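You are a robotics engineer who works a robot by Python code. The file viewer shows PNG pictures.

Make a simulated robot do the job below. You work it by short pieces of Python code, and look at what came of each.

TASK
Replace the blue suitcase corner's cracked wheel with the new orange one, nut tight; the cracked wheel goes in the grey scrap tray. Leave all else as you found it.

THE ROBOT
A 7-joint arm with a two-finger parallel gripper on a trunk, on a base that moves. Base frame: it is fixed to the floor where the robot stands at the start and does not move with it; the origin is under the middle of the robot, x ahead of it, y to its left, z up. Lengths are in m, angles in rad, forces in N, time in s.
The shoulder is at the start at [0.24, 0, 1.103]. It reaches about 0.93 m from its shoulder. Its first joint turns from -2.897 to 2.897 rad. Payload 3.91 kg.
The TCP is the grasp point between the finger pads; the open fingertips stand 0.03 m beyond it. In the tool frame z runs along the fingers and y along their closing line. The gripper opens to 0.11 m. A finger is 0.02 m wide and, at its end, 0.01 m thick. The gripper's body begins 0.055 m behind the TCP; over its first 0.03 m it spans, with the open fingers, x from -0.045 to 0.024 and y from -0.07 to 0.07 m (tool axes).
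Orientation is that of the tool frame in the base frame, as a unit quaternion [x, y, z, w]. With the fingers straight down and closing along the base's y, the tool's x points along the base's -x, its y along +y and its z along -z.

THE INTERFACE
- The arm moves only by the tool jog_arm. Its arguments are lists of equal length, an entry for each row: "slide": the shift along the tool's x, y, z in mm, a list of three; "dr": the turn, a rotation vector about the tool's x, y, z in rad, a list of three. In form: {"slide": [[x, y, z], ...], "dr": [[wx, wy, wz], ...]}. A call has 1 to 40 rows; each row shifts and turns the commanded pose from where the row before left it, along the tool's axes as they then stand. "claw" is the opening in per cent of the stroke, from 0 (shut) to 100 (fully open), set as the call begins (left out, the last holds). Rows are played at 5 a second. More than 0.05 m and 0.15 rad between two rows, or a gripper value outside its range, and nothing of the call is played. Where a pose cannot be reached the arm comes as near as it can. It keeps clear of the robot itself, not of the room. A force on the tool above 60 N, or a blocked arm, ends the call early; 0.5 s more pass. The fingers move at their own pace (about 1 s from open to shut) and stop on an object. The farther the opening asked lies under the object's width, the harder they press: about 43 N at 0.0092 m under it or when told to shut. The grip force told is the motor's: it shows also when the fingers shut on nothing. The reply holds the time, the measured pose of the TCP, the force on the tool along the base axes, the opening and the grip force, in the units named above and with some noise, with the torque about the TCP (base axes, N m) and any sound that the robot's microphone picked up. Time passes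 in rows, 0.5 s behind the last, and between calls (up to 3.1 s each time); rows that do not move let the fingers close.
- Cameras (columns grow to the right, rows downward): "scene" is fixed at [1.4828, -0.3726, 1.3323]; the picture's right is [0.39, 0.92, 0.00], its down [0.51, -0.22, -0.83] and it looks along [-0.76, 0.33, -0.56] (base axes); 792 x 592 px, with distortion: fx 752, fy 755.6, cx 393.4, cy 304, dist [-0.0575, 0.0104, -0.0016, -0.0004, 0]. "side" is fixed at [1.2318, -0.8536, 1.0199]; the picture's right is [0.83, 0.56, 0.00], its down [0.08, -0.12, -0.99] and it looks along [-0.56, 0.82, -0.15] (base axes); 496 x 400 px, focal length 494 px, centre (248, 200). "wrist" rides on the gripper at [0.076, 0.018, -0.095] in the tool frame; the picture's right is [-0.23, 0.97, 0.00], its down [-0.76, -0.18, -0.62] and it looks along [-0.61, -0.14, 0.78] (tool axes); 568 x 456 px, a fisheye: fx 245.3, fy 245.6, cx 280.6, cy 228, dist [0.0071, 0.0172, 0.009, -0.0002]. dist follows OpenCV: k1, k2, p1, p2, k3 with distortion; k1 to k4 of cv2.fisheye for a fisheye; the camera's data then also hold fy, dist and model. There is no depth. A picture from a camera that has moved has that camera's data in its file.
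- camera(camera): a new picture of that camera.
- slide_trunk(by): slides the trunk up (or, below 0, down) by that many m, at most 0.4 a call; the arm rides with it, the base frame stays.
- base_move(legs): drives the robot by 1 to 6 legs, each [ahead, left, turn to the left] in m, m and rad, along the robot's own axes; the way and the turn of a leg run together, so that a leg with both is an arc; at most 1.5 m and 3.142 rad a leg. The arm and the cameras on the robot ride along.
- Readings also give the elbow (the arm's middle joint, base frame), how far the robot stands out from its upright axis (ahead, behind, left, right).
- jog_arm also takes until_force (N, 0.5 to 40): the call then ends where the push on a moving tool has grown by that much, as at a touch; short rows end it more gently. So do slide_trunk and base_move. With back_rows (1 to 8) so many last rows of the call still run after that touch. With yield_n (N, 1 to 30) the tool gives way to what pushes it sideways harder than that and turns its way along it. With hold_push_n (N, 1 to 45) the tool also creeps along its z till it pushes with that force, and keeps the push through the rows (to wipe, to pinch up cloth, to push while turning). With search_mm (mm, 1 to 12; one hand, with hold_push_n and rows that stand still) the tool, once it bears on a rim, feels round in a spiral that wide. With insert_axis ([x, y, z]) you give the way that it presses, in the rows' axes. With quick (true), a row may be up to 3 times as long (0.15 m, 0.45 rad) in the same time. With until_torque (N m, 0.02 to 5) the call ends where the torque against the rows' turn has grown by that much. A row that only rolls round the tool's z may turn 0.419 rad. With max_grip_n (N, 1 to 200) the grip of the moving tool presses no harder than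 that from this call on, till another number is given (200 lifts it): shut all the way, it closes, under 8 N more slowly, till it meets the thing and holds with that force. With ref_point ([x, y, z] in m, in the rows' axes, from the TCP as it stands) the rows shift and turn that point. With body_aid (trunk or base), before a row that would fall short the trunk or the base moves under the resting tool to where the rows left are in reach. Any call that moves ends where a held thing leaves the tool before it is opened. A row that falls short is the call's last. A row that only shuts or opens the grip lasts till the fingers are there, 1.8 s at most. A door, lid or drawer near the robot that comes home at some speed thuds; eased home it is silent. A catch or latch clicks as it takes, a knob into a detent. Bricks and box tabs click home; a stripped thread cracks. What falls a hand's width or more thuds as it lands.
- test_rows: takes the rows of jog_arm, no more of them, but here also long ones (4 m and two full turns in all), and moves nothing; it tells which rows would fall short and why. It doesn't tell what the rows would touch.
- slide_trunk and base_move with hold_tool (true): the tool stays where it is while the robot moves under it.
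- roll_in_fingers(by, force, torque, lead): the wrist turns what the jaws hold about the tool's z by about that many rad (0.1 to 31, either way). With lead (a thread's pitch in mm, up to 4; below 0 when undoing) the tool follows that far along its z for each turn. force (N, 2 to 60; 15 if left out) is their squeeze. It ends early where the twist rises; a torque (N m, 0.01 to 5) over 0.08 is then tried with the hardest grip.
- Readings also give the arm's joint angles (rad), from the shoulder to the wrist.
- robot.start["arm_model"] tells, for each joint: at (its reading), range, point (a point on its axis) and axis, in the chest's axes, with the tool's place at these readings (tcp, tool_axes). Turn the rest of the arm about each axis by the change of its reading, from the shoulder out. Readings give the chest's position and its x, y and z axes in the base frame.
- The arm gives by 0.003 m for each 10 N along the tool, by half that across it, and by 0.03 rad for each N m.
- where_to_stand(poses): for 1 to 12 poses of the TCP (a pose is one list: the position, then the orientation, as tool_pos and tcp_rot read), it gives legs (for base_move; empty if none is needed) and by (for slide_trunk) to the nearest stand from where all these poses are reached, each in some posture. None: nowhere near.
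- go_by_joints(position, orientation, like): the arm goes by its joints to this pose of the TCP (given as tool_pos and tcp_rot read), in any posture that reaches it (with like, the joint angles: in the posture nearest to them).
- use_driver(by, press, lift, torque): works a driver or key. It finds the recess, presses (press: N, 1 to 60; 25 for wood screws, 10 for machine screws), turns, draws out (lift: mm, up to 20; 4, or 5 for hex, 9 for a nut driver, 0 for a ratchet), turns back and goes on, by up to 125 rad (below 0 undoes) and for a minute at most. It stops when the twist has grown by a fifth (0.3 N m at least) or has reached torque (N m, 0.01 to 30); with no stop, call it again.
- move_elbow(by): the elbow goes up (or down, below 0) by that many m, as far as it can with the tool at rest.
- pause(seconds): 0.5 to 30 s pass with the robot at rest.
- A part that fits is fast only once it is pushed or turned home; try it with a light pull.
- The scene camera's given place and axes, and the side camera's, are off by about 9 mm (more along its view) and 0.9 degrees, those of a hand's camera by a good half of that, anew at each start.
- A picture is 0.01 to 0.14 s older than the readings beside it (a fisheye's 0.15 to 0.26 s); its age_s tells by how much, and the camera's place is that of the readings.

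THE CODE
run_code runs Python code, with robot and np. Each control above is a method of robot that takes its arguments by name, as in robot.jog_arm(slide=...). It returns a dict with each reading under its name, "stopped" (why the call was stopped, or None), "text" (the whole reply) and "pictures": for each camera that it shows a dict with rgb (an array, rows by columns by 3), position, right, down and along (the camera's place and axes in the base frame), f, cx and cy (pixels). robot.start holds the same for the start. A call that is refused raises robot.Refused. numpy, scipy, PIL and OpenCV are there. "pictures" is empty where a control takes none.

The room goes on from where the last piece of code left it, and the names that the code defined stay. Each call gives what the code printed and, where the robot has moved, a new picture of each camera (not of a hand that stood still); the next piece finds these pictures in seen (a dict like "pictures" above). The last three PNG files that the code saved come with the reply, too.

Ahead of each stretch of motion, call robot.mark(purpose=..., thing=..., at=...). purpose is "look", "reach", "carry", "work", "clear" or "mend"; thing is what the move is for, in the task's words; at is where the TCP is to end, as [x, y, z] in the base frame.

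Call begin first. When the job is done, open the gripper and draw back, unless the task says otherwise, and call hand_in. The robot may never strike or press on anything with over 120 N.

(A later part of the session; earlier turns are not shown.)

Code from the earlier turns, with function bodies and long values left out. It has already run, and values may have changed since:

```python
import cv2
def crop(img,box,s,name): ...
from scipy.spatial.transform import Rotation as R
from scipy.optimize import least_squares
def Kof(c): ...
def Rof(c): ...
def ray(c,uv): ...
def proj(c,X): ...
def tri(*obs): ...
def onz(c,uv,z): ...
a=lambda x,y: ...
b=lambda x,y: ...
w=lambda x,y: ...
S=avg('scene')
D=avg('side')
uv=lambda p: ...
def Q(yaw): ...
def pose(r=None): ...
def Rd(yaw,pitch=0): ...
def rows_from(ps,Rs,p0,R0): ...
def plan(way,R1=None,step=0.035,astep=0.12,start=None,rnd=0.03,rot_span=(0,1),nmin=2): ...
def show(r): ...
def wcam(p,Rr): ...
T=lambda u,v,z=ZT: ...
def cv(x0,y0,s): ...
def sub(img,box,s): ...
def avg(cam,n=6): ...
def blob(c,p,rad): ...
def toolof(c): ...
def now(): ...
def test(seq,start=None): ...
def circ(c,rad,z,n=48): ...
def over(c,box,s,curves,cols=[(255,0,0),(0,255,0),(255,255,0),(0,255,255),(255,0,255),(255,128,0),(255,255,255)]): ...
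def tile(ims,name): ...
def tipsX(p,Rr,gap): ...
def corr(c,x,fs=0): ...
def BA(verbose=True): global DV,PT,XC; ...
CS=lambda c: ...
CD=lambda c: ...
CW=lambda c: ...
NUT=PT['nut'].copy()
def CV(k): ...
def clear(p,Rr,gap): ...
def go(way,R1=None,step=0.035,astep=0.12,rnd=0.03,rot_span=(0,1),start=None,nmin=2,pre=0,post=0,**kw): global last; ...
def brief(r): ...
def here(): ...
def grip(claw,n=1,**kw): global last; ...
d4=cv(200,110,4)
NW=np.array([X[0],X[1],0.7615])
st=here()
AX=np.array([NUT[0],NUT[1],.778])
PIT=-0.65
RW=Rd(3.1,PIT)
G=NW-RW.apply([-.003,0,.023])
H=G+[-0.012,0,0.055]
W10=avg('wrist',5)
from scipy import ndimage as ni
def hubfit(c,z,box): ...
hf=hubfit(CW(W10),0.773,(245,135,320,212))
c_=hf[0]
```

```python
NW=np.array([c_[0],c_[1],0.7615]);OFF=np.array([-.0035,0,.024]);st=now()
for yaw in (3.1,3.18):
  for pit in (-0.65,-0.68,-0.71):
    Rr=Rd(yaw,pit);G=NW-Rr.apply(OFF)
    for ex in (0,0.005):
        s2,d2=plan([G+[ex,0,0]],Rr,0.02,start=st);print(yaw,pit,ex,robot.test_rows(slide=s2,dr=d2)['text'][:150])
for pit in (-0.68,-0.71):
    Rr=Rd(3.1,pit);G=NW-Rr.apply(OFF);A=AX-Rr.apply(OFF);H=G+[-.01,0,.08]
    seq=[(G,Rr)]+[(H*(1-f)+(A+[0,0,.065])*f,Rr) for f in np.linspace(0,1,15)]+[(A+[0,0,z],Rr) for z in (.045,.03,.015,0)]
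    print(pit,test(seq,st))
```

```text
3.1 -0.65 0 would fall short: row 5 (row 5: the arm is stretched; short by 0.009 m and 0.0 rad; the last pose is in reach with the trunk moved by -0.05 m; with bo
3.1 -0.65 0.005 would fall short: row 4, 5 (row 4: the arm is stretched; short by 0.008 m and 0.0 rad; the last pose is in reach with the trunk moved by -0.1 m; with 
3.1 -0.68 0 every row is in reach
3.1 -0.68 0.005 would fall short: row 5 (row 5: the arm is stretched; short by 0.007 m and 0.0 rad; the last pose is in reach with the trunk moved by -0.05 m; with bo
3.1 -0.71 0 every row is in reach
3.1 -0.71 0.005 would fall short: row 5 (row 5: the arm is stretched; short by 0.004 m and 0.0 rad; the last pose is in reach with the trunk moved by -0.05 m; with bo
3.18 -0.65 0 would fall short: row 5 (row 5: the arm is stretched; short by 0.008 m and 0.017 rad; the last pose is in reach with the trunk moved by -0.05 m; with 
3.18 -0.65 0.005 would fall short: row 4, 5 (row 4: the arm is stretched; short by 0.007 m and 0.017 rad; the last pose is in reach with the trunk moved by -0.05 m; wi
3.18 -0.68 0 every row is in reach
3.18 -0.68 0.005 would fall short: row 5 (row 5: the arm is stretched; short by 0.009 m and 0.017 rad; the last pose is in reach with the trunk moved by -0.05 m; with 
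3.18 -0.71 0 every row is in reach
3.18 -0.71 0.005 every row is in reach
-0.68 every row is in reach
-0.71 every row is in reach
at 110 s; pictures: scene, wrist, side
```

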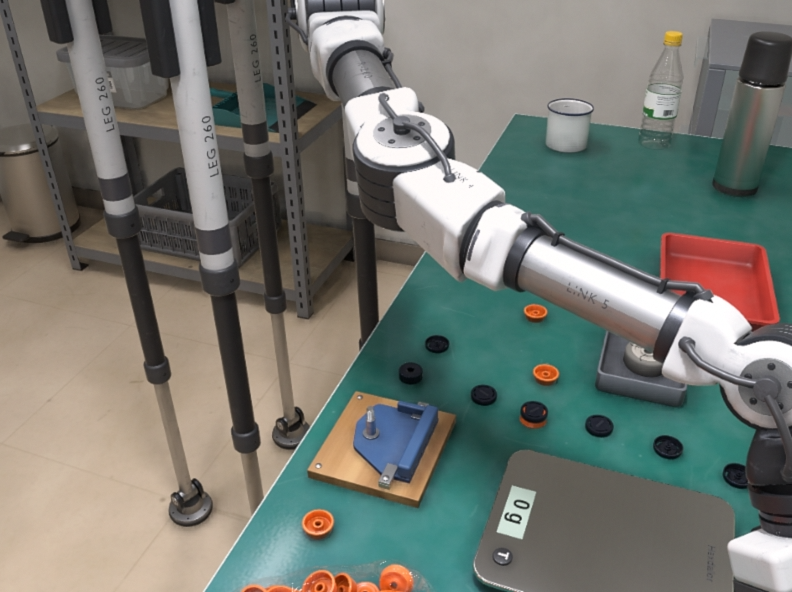

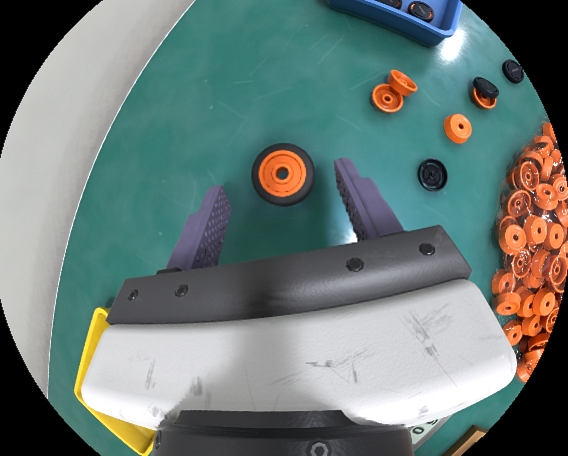

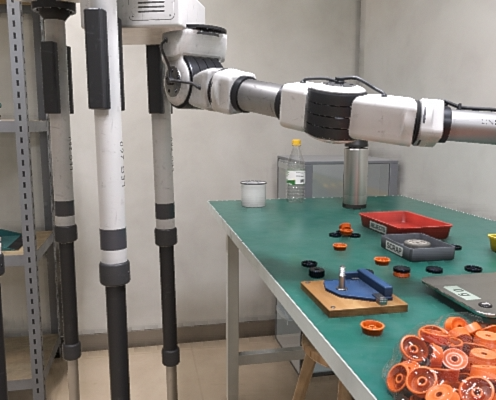

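```python
print('scale button',tri((CS(S),(502,555)),(CD(D),d4(1140,776))))
PIT=-0.72;RW=Rd(3.18,PIT);G=NW-RW.apply(OFF)
Rr=Rd(3.1,PIT);A=AX-Rr.apply(OFF);H=G+[-.01,0,.08]
seq=[(G,RW)]+[(H*(1-f)+(A+[0,0,.065])*f,Rr) for f in np.linspace(0,1,15)]+[(A+[0,0,z],Rr) for z in (.045,.03,.015,0)]
tt=test(seq,st);print(tt,G)
if tt.startswith('every'):
    robot.mark(purpose="reach",thing="new orange wheel",at=G.tolist())
    r=go([G+[0,0,0.028],G+[0,0,0.0005]],RW,step=0.014,start=here(),rnd=0.02,rot_span=(0,0.6))
```

```text
scale button (array([ 1.1283, -0.1224,  0.7698]), [0.0, 0.0])
every row is in reach [1.3721 0.0102 0.7819]
clock: 112.0 | tool_pos: [1.3706, 0.0106, 0.7808] | tcp_rot: [0.936, 0.018, 0.351, -0.005] | ft_force: [-0.2, -0.9, -0.5] | wrist_torque: [-0.03, -0.01, 0.01] | finger_gap: 0.0695 | finger_force: 0.0 | joint angles: [0.592, 1.3, -1.41, 0.414, 1.063, -0.696, -2.768] | elbow: [0.8896, -0.0576, 1.0139] | trunk travel left (down, up): [-0.616, 0.066]
at 112 s; pictures: scene, wrist, side
```

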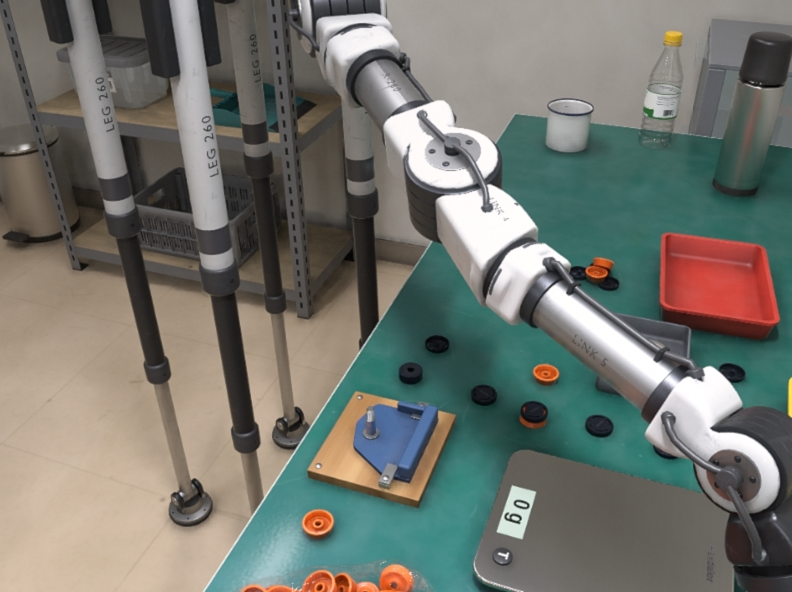

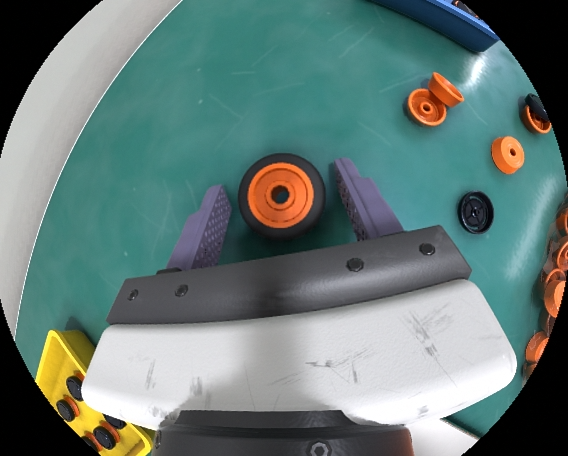

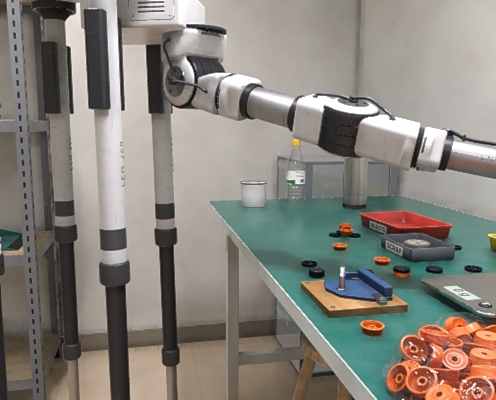

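```python
W11=avg('wrist',3);hf=hubfit(CW(W11),0.773,(235,150,330,245));p,Rr=now();print(hf,Rr.inv().apply(np.array([*hf[0][:2],.7615])-p))
grip(0,n=2,max_grip_n=200)
W12=avg('wrist',4);hf=hubfit(CW(W12),0.773,(235,150,330,245));p,Rr=now();print(hf,p)
WOFF=Rr.inv().apply(np.array([*hf[0][:2],.7615])-p);WAX=Rr.inv().apply([0,0,1]);print(WOFF,WAX)
tile([sub(W11['rgb'],(215,135,355,255),5),sub(W12['rgb'],(215,135,355,255),5)],'a.png')
```

```text
(array([1.3843, 0.0104, 0.0189]), np.float64(6.399982085052321e-05)) [-0.0056  0.0006  0.0231]
clock: 113.2 | tool_pos: [1.3706, 0.0106, 0.7808] | tcp_rot: [0.936, 0.017, 0.352, -0.005] | ft_force: [0.0, 0.5, 0.7] | mean force: [-0.08, -0.04, 0.11] | wrist_torque: [0.02, 0.01, 0.0] | finger_gap: 0.0523 | finger_force: 43.5 | joint angles: [0.592, 1.3, -1.408, 0.414, 1.063, -0.696, -2.768] | elbow: [0.8896, -0.0576, 1.0139] | trunk travel left (down, up): [-0.616, 0.066]
(array([1.3847, 0.0105, 0.0191]), np.float64(6.908908321171283e-05)) [1.3733 0.0106 0.7826]
[-0.0054  0.0004  0.0233] [ 0.6594  0.0041 -0.7518]
at 113 s; pictures: scene, wrist, side, a.png
```

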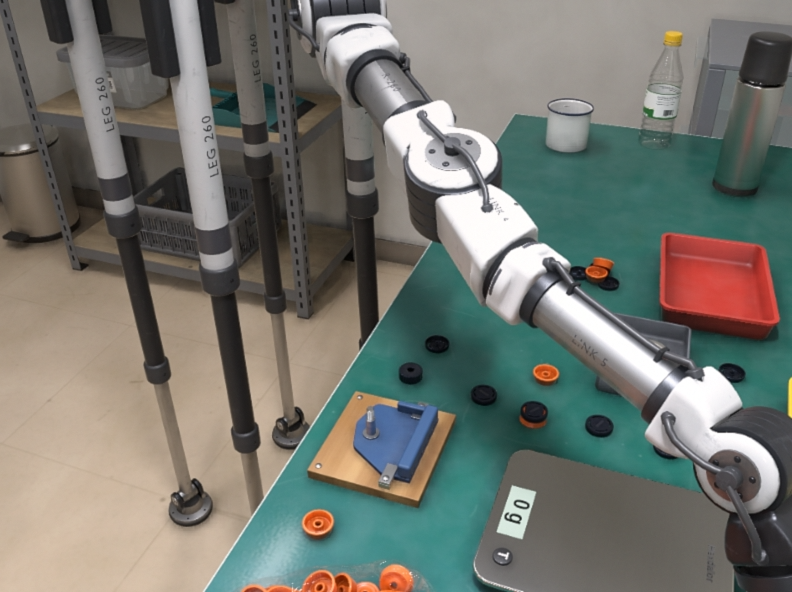

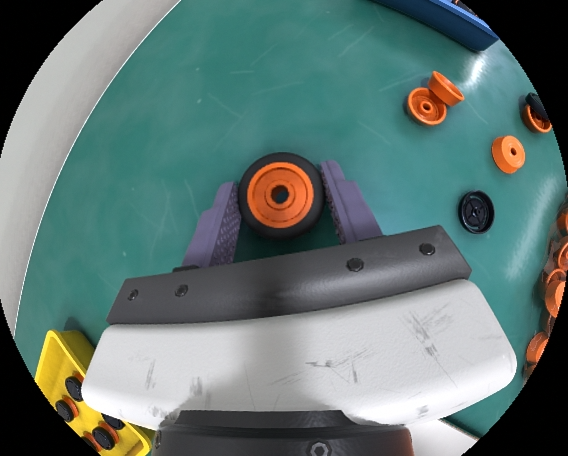

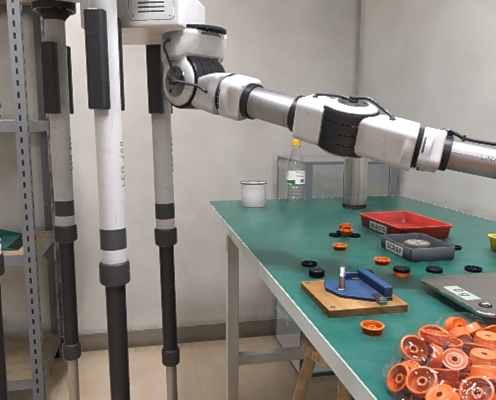

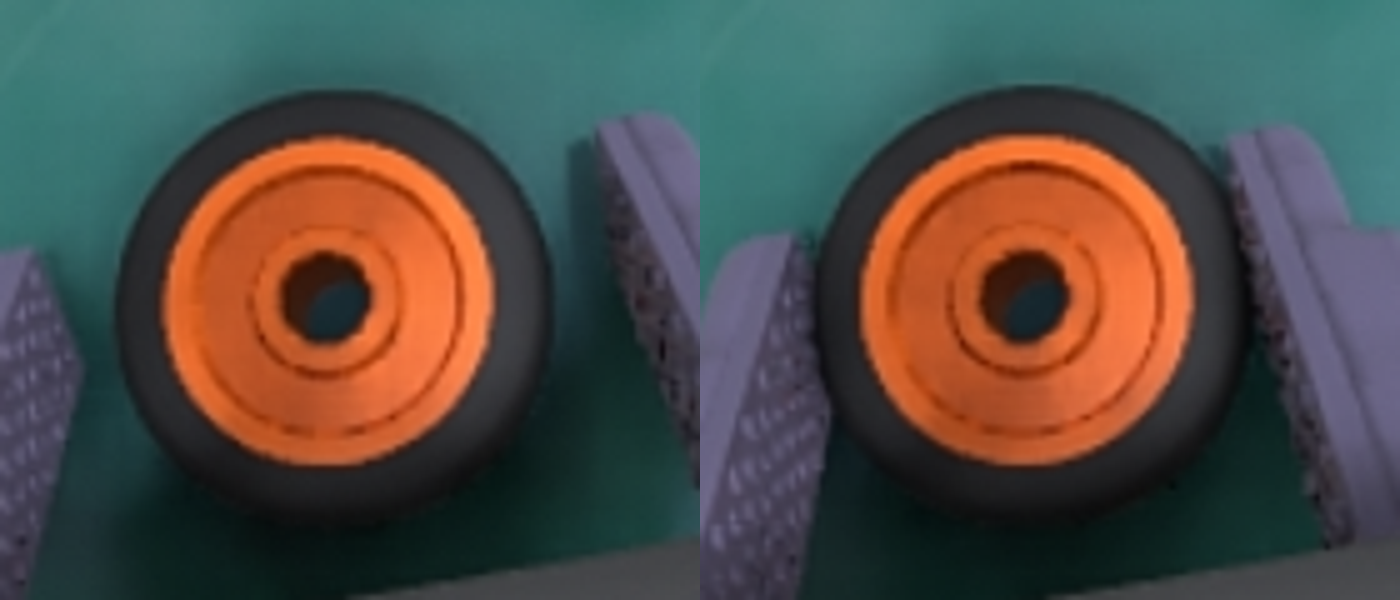

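```python
st=now();RA=R.from_euler('z',-0.08)*st[1]
A=np.array([NUT[0],NUT[1],0.823])-RA.apply(WOFF)
way=[st[0]+[-0.003,0,0.095],[A[0],A[1],st[0][2]+0.095],A]
sl,dr=plan(way,RA,0.035,0.12,st,0.04);tt=robot.test_rows(slide=sl,dr=dr)['text'];print(len(sl),tt)
if tt.startswith('every'):
    robot.mark(purpose="carry",thing="new orange wheel",at=(A-[0,0,0.045]).tolist())
    r=go(way,RA,step=0.035,start=st,rnd=0.04)
```

```text
23 every row is in reach
clock: 119.1 | tool_pos: [0.9211, -0.1683, 0.8434] | tcp_rot: [0.936, -0.017, 0.351, 0.005] | ft_force: [1.1, -0.2, -0.5] | wrist_torque: [0.02, 0.01, 0.0] | finger_gap: 0.0523 | finger_force: 42.9 | joint angles: [2.03, 1.789, -2.042, 2.494, 0.506, -0.836, -1.703] | elbow: [0.5688, -0.4019, 1.1637] | trunk travel left (down, up): [-0.616, 0.066]
at 119 s; pictures: scene, wrist, side
```

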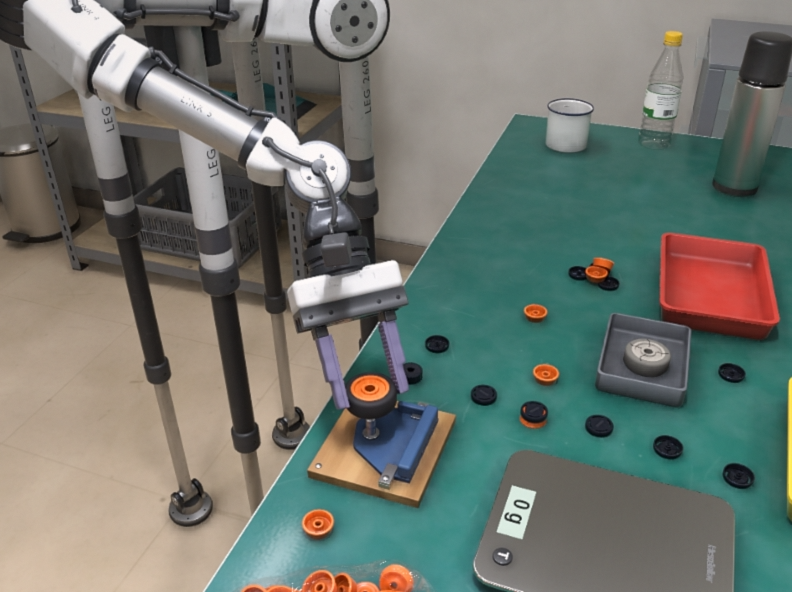

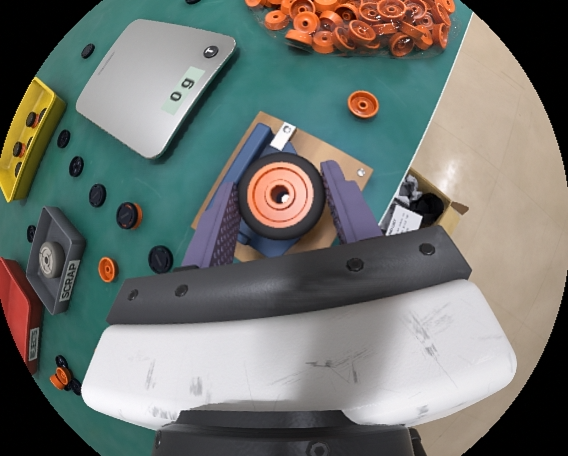

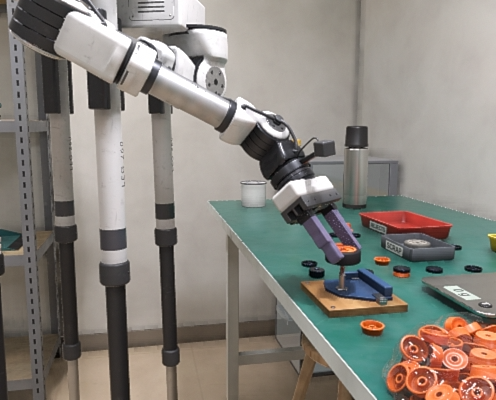

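```python
W13=avg('wrist',5);S13=avg('scene',5);D13=avg('side',5);p,Rr=now();wc=p+Rr.apply(WOFF);print(p,wc,Rr.apply(WAX),NUT)
zt=wc[2]+.0115
print(hubfit(CW(W13),zt,(235,150,330,245)));hs=hubfit(CS(S13),zt,(345,368,396,406));print(hs)
cur=[circ(wc,.019,zt),circ(wc,.005,zt-.023,24),circ(NUT,.003,NUT[2],24),np.array([PT[k] for k in('sc1','cl1','k1','k2')]),circ(wc,.027,zt-.018)]
tile([over(CW(W13),(230,100,385,245),5,cur),over(CW(W13),(263,178,298,213),20,cur)],'a.png')
tile([over(CS(S13),(330,365,410,445),9,cur),over(CD(D13),(318,238,370,290),14,cur)],'b.png')
```

```text
[ 0.9224 -0.1698  0.8435] [ 0.9336 -0.1707  0.8224] [ 0.0019 -0.0029  1.    ] [ 0.9345 -0.1699  0.8037]
(array([ 0.9338, -0.1695,  0.0186]), np.float64(0.0006465970919959075))
(array([ 0.9383, -0.1709,  0.0193]), np.float64(0.00014477063880216965))
at 119 s; pictures: a.png, b.png
```

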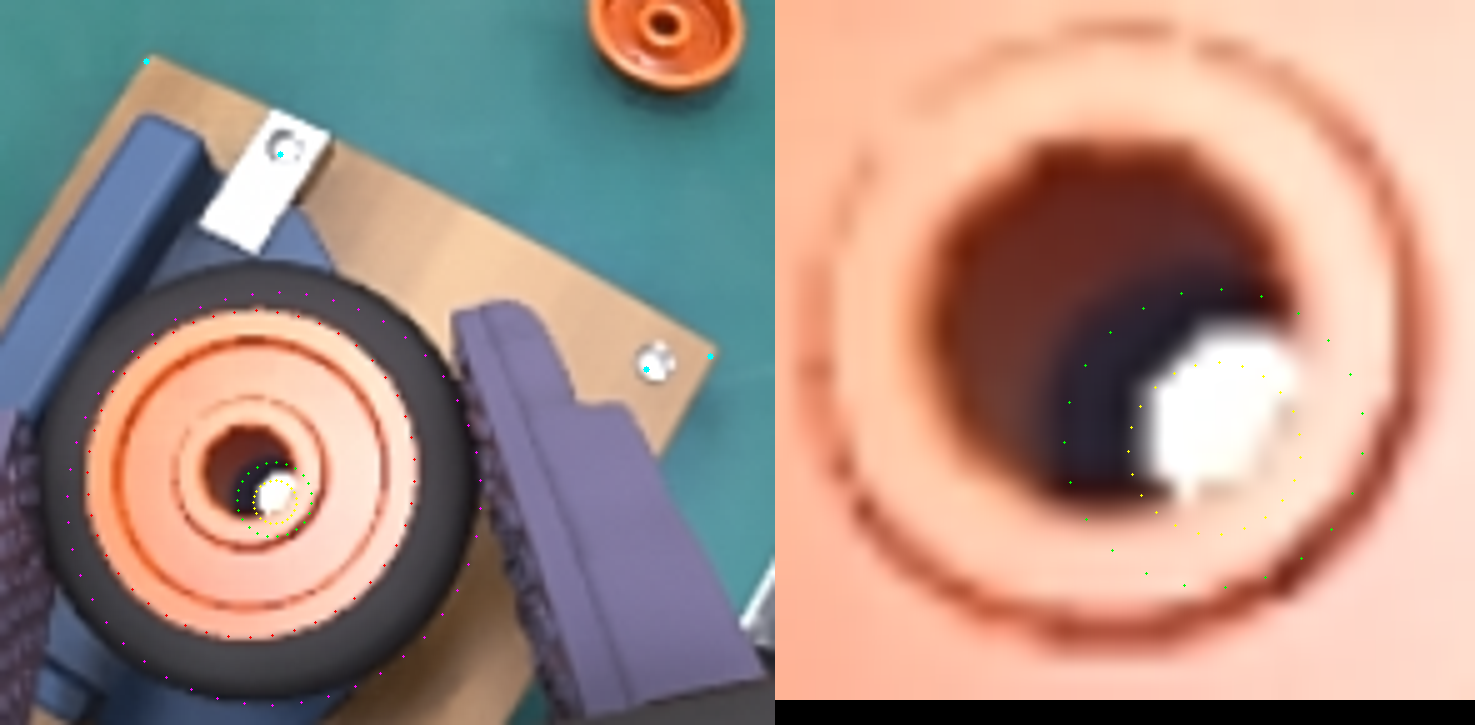

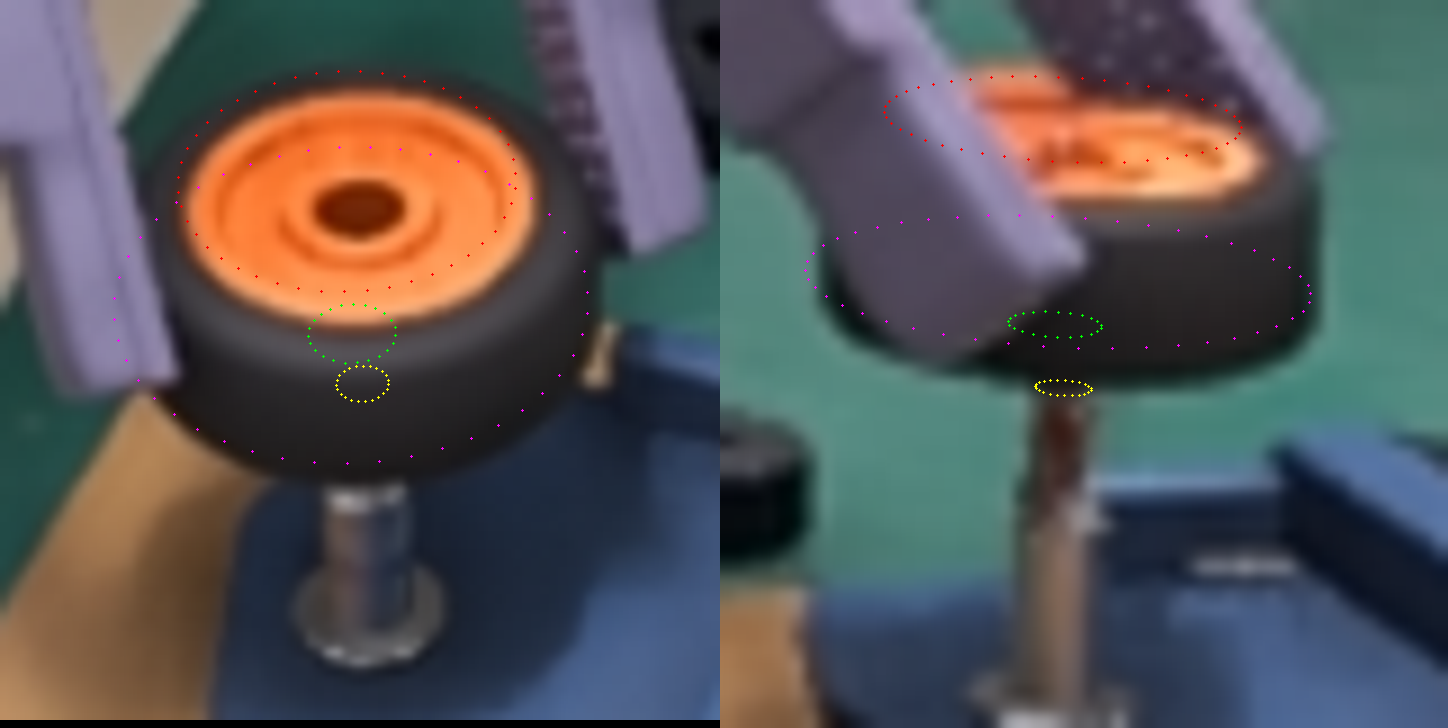

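```python
Xh,e=tri((CS(S13),cv(330,365,9)(359,209)),(CD(D13),cv(318,238,14)(362,152)));print(Xh,e,NUT-Xh)
cw=CW(W13);z20=cv(263,178,20)
top=onz(cw,z20(1115-775,325),zt);bot=onz(cw,z20(1203-775,415),zt-.023);ax=onz(cw,z20(1232-775,410),zt-(Xh[2]-NUT[2]))
print(top,bot,ax,ax-top,ax-bot)
dxy=((NUT-Xh)+(ax-top)+(ax-bot))[:2]/3;print(dxy)
st=now();dz=0.7895-Xh[2];print(dz)
way=[st[0]+[*dxy,-0.003],st[0]+[*dxy,dz-0.005]]
sl,dr=plan(way,st[1],0.004,0.12,st,0.002);print(len(sl),robot.test_rows(slide=sl,dr=dr)['text'])
```

```text
[ 0.9356 -0.17    0.8305] [0.0002, 0.0002] [-0.0011  0.     -0.0267]
[ 0.9335 -0.1709  0.8339] [ 0.9345 -0.1705  0.8109] [ 0.9351 -0.1711  0.8072] [ 0.0016 -0.0002 -0.0267] [ 0.0006 -0.0006 -0.0037]
[ 0.0004 -0.0003]
-0.040987361308428505
16 every row is in reach
at 119 s; pictures: scene, wrist, side
```

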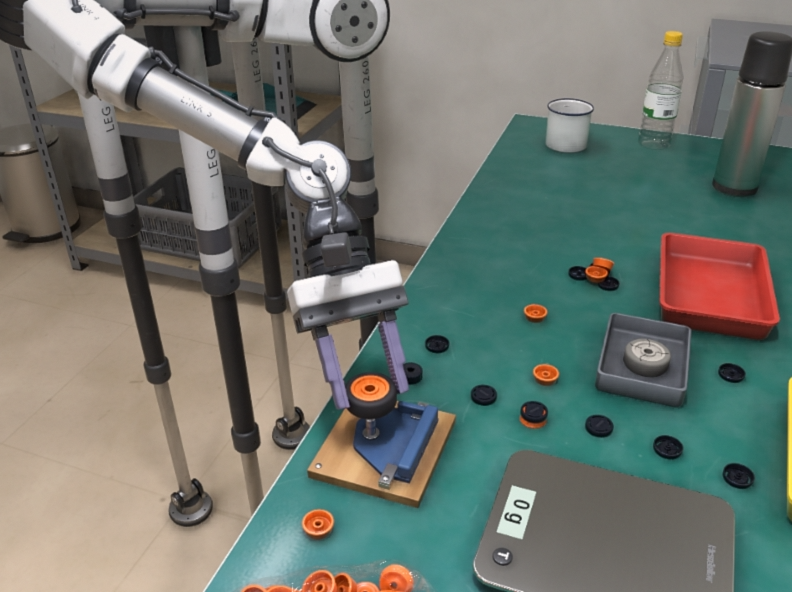

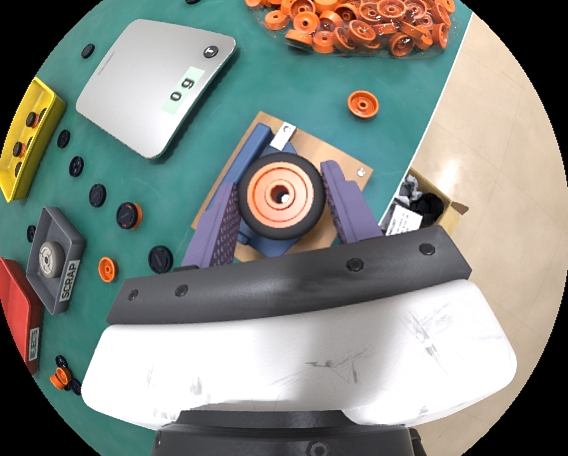

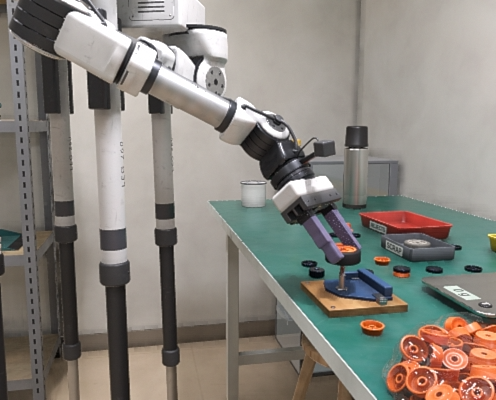

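```python
z_before=pose()[0][2]
robot.mark(purpose="carry",thing="new orange wheel",at=(st[0]+[*dxy,dz]).tolist())
r=go(way,st[1],step=0.004,start=st,rnd=0.002,until_force=7)
print(pose()[0][2]-z_before)
W14=avg('wrist',3);S14=avg('scene',4);D14=avg('side',4)
cur=[circ(NUT,.019,.7895)]
tile([over(CS(S14),(330,380,410,460),9,cur),over(CD(D14),(318,255,368,305),14,cur)],'b.png')
```

```text
clock: 123.0 | tool_pos: [0.9231, -0.1691, 0.8013] | tcp_rot: [0.935, -0.016, 0.353, 0.007] | ft_force: [-0.5, -0.7, 1.1] | wrist_torque: [-0.01, 0.02, 0.0] | finger_gap: 0.0523 | finger_force: 42.2 | joint angles: [2.012, 1.682, -2.142, 2.442, 0.374, -0.853, -1.698] | elbow: [0.5743, -0.4026, 1.1253] | trunk travel left (down, up): [-0.617, 0.066] | stopped in row 16: the force on the tool changed by as much as was asked; the commanded pose now lies on the row's line, as far along as the tool got
-0.042100000000000026
at 123 s; pictures: scene, wrist, side, b.png
```

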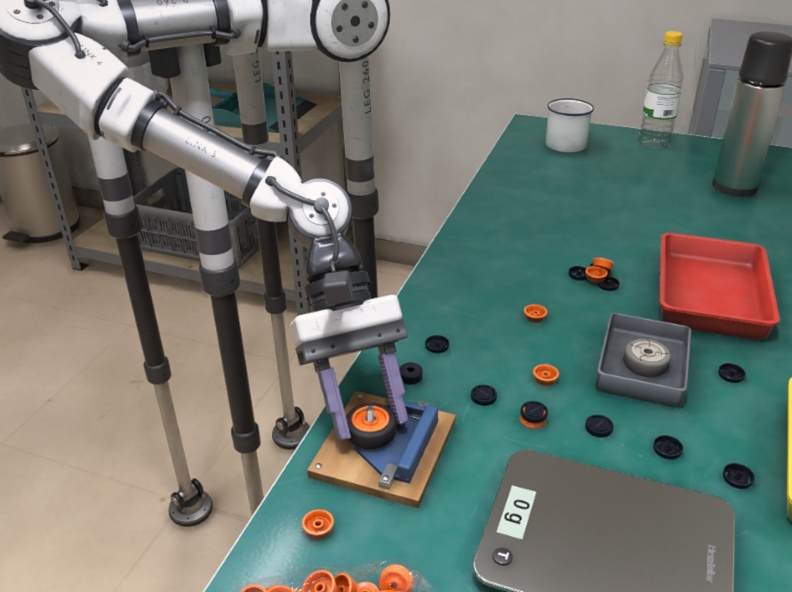

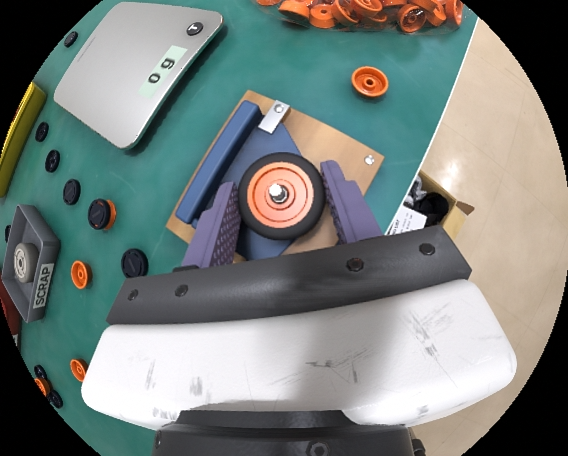

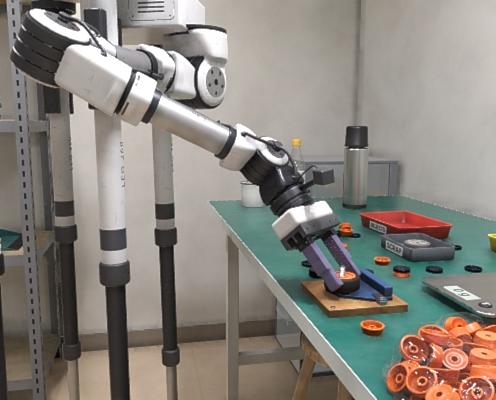

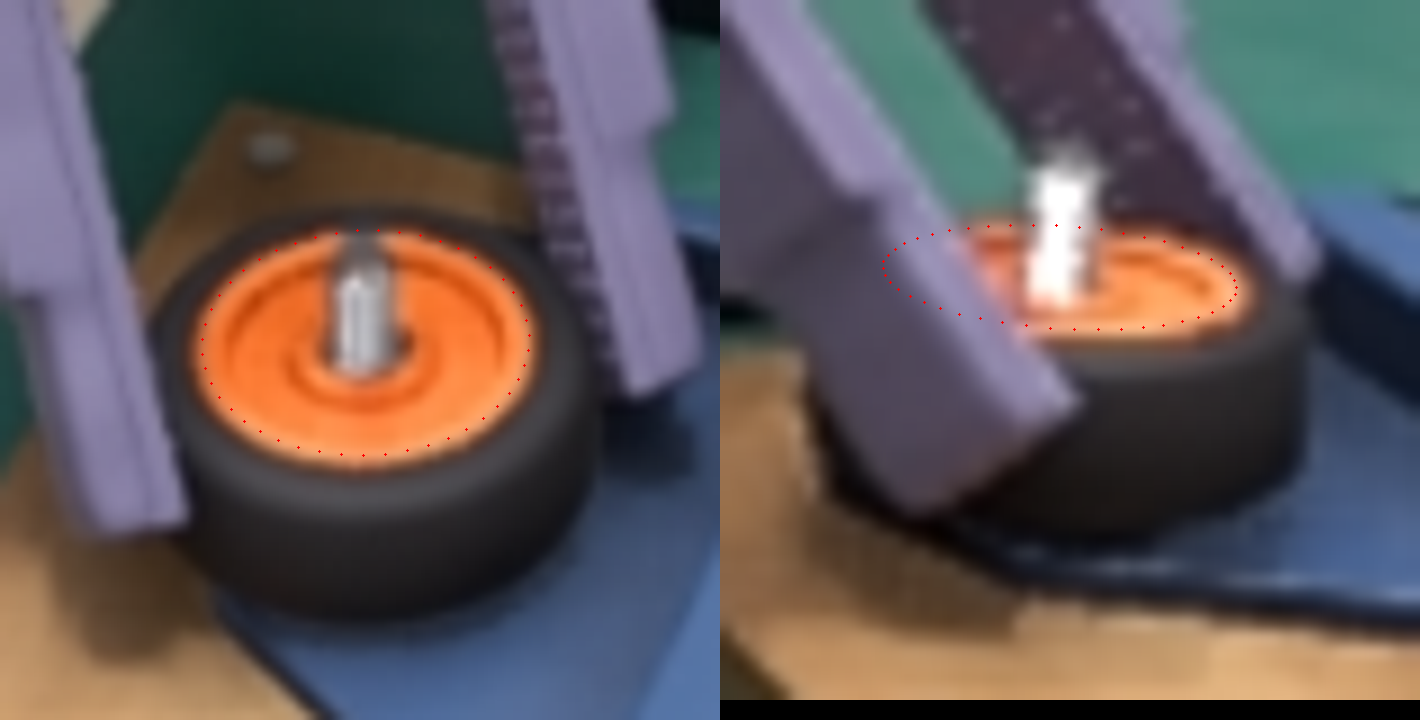

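```python
NUT2=PT['nut2'].copy();st=here();print(NUT2)
way=[st[0]+[0,0,0.062],[NUT2[0],NUT2[1],0.86],[NUT2[0],NUT2[1],0.806]]
sl,dr=plan(way,Rd(3.3),0.022,0.12,st,0.025,(0.15,0.7));tt=robot.test_rows(slide=sl,dr=dr)['text'];print(len(sl),tt)
if tt.startswith('every'):
    robot.mark(purpose="reach",thing="nut",at=[NUT2[0],NUT2[1],0.783])
    r=go(way,Rd(3.3),step=0.022,start=st,rnd=0.025,rot_span=(0.15,0.7),pre=3,claw=56)
```

```text
[ 0.8494 -0.0848  0.7626]
16 would fall short: row 6 (row 6: the arm would meet the robot's body; short by 0.007 m and 0.052 rad; another posture of the arm reaches the last pose; with body_aid the robot looks for a place from which the rows are in reach)
at 123 s; pictures: scene, wrist, side
```

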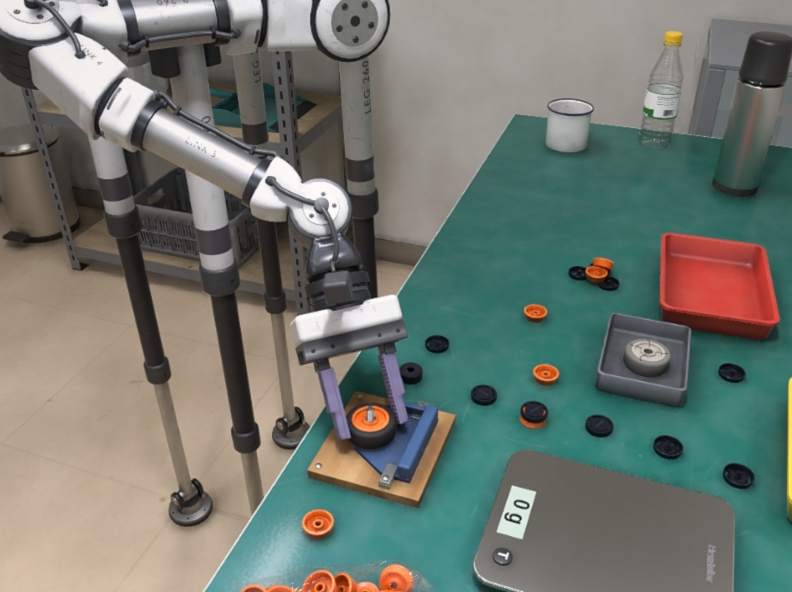

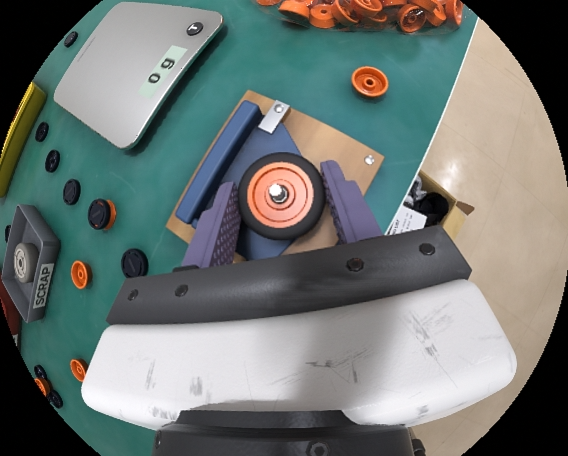

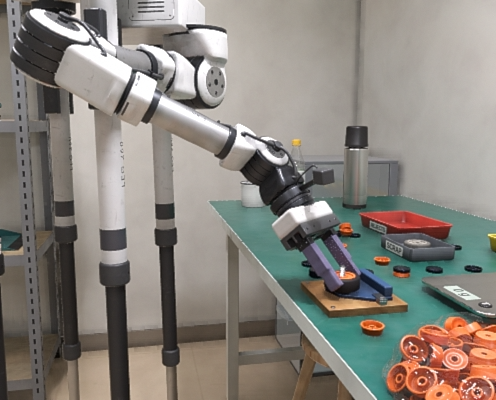

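```python
way=[st[0]+[0.012,0,0.062],[NUT2[0],NUT2[1],0.858],[NUT2[0],NUT2[1],0.806]]
sl,dr=plan(way,Rd(3.3),0.022,0.12,st,0.025,(0.02,0.55));tt=robot.test_rows(slide=sl,dr=dr)['text'];print(len(sl),tt)
if tt.startswith('every'):
    robot.mark(purpose="reach",thing="nut",at=[NUT2[0],NUT2[1],0.783])
    r=go(way,Rd(3.3),step=0.022,start=st,rnd=0.025,rot_span=(0.02,0.55),pre=3,claw=56)
```

```text
16 would fall short: row 5 (row 5: the arm would meet the robot's body; short by 0.012 m and 0.087 rad; another posture of the arm reaches the last pose; with body_aid the robot looks for a place from which the rows are in reach)
at 123 s; pictures: scene, wrist, side
```

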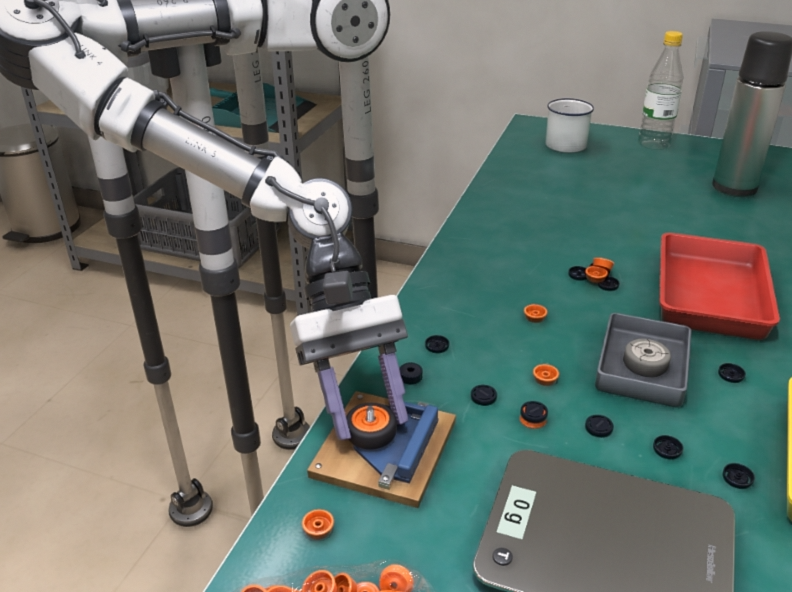

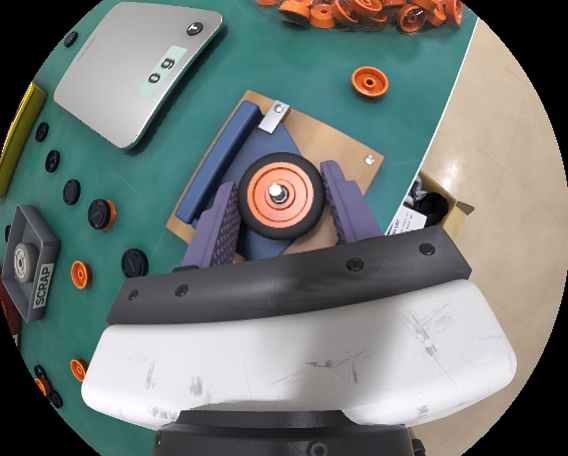

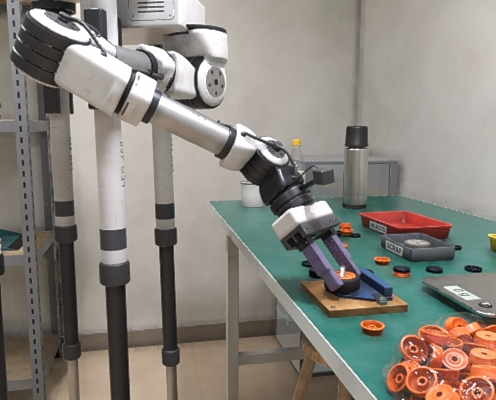

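```python
ok=[]
for dx in (0.012,0.025,0.04):
  for zt_ in (0.045,0.06):
    for span in [(0,0.5),(0,0.7),(0.1,0.8)]:
      for stp in (0.022,0.015):
        way=[st[0]+[dx,0,zt_],[NUT2[0],NUT2[1],0.85],[NUT2[0],NUT2[1],0.806]]
        sl,dr=plan(way,Rd(3.3),stp,0.12,st,0.02,span);tt=robot.test_rows(slide=sl,dr=dr)['text'];print(dx,zt_,span,stp,len(sl),tt[:110])
```

```text
0.012 0.045 (0, 0.5) 0.022 17 every row is in reach
0.012 0.045 (0, 0.5) 0.015 18 every row is in reach
0.012 0.045 (0, 0.7) 0.022 12 every row is in reach
0.012 0.045 (0, 0.7) 0.015 18 every row is in reach
0.012 0.045 (0.1, 0.8) 0.022 12 every row is in reach
0.012 0.045 (0.1, 0.8) 0.015 18 every row is in reach
0.012 0.06 (0, 0.5) 0.022 17 would fall short: row 5 (row 5: the arm would meet the robot's body; short by 0.011 m and 0.087 rad; another p
0.012 0.06 (0, 0.5) 0.015 19 every row is in reach
0.012 0.06 (0, 0.7) 0.022 13 would fall short: row 4 (row 4: the arm would meet the robot's body; short by 0.005 m and 0.035 rad; another p
0.012 0.06 (0, 0.7) 0.015 19 would fall short: row 6 (row 6: the arm would meet the robot's body; short by 0.007 m and 0.035 rad; another p
0.012 0.06 (0.1, 0.8) 0.022 13 would fall short: row 5 (row 5: the arm would meet the robot's body; short by 0.008 m and 0.052 rad; another p
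0.012 0.06 (0.1, 0.8) 0.015 19 every row is in reach
0.025 0.045 (0, 0.5) 0.022 17 every row is in reach
0.025 0.045 (0, 0.5) 0.015 19 every row is in reach
0.025 0.045 (0, 0.7) 0.022 13 every row is in reach
0.025 0.045 (0, 0.7) 0.015 19 would fall short: row 6 (row 6: the arm would meet the robot's body; short by 0.007 m and 0.035 rad; another p
0.025 0.045 (0.1, 0.8) 0.022 13 every row is in reach
0.025 0.045 (0.1, 0.8) 0.015 19 every row is in reach
0.025 0.06 (0, 0.5) 0.022 17 would fall short: row 5 (row 5: the arm would meet the robot's body; short by 0.007 m and 0.052 rad; another p
0.025 0.06 (0, 0.5) 0.015 20 every row is in reach
0.025 0.06 (0, 0.7) 0.022 14 every row is in reach
0.025 0.06 (0, 0.7) 0.015 20 would fall short: row 6 (row 6: the arm would meet the robot's body; short by 0.007 m and 0.035 rad; another p
0.025 0.06 (0.1, 0.8) 0.022 14 every row is in reach
0.025 0.06 (0.1, 0.8) 0.015 20 every row is in reach
0.04 0.045 (0, 0.5) 0.022 17 every row is in reach
0.04 0.045 (0, 0.5) 0.015 21 every row is in reach
0.04 0.045 (0, 0.7) 0.022 14 every row is in reach
0.04 0.045 (0, 0.7) 0.015 21 every row is in reach
0.04 0.045 (0.1, 0.8) 0.022 14 every row is in reach
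0.04 0.045 (0.1, 0.8) 0.015 21 every row is in reach
0.04 0.06 (0, 0.5) 0.022 17 every row is in reach
0.04 0.06 (0, 0.5) 0.015 22 every row is in reach
0.04 0.06 (0, 0.7) 0.022 15 every row is in reach
0.04 0.06 (0, 0.7) 0.015 22 would fall short: row 7 (row 7: the arm would meet the robot's body; short by 0.006 m and 0.035 rad; another p
0.04 0.06 (0.1, 0.8) 0.022 15 every row is in reach
0.04 0.06 (0.1, 0.8) 0.015 22 would fall short: row 8 (row 8: the arm would meet the robot's body; short by 0.009 m and 0.052 rad; another p
at 123 s; pictures: scene, wrist, side
```

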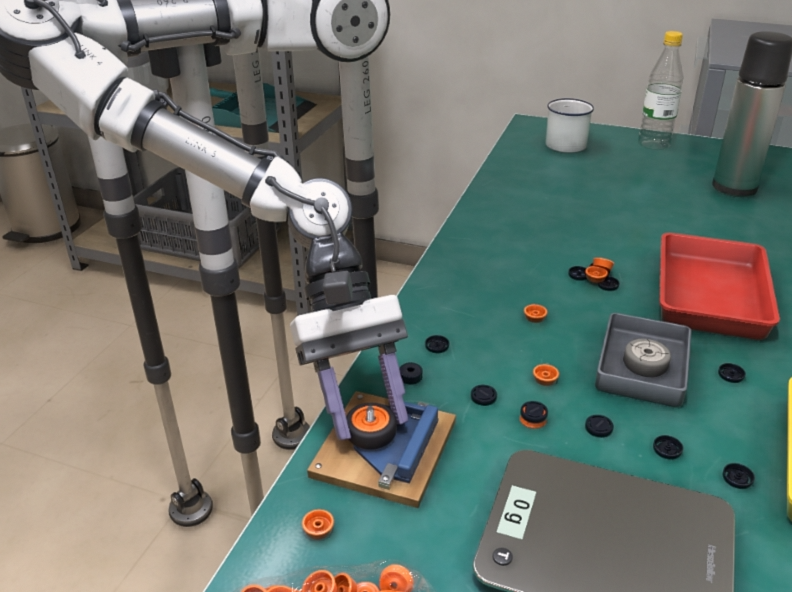

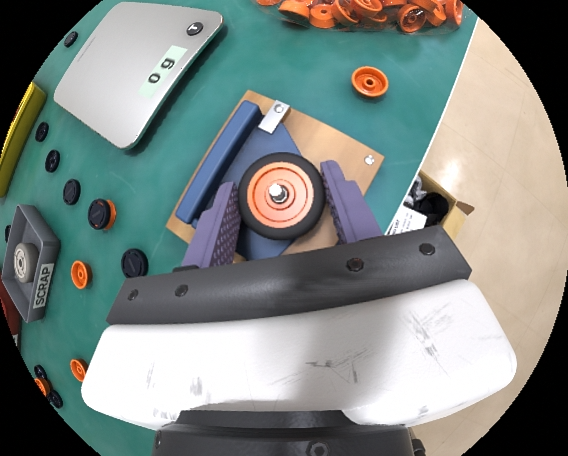

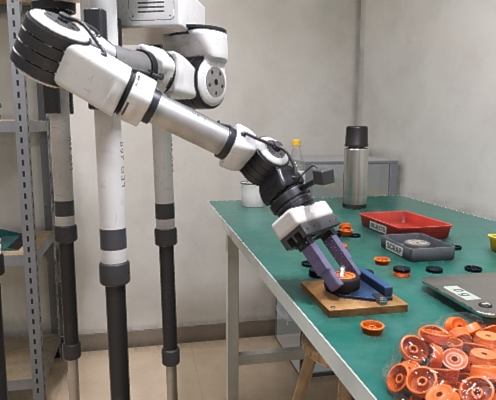

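```python
way=[st[0]+[0.012,0,0.045],[NUT2[0],NUT2[1],0.85],[NUT2[0],NUT2[1],0.806]]
robot.mark(purpose="reach",thing="nut",at=[NUT2[0],NUT2[1],0.783])
r=go(way,Rd(3.3),step=0.015,start=st,rnd=0.02,rot_span=(0.1,0.8),pre=3,claw=56)
```

```text
clock: 128.0 | tool_pos: [0.85, -0.0846, 0.805] | tcp_rot: [0.997, 0.075, -0.002, 0.0] | ft_force: [-1.5, -0.8, 0.3] | wrist_torque: [-0.01, -0.04, 0.01] | finger_gap: 0.0615 | finger_force: 0.0 | joint angles: [1.676, 1.81, -1.981, 2.396, 1.435, -1.121, -2.136] | elbow: [0.6881, -0.363, 1.1739] | trunk travel left (down, up): [-0.617, 0.066]
at 128 s; pictures: scene, wrist, side
```

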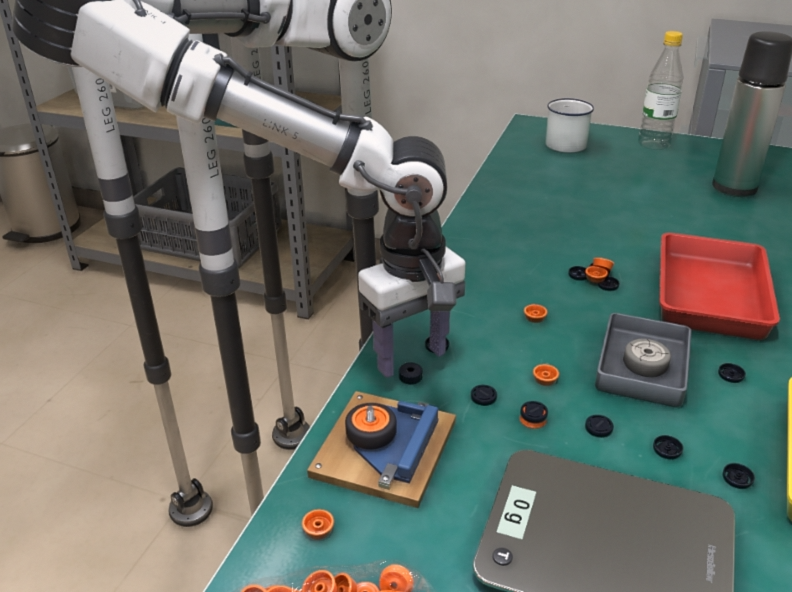

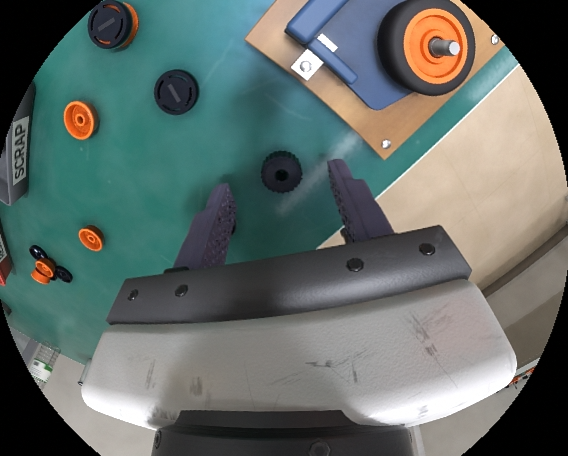

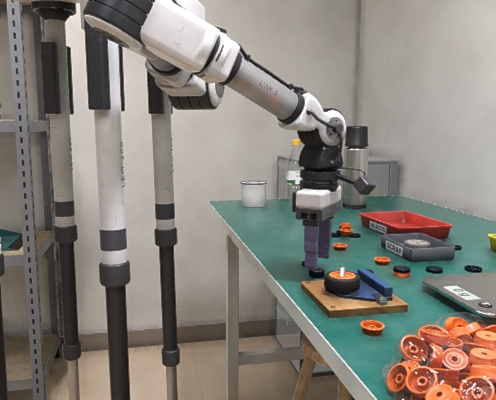

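```python
W15=avg('wrist',6);S15=avg('scene',6);D15=avg('side',4)
def gam(c,g=0.55): return c|{'rgb':255*(c['rgb']/255)**g}
cur=[circ(NUT2,.0137,NUT2[2]),circ(NUT2,.005,NUT2[2],24),np.array([PT[k] for k in('sc2','cl2','k3','k4')]),np.array([PT['nut'],PT['sc1']])]
over(CW(W15),(230,0,530,200),5,cur).save('a.png')
tile([over(gam(CW(W15)),(255,145,309,199),13,cur),over(gam(CS(S15)),(393,355,429,391),19,cur)],'b.png')
print(now()[0],(now()[1]*Rd(3.3).inv()).as_rotvec())
```

```text
[ 0.8505 -0.0835  0.807 ] [-0.0011  0.0021 -0.0065]
at 128 s; pictures: a.png, b.png
```

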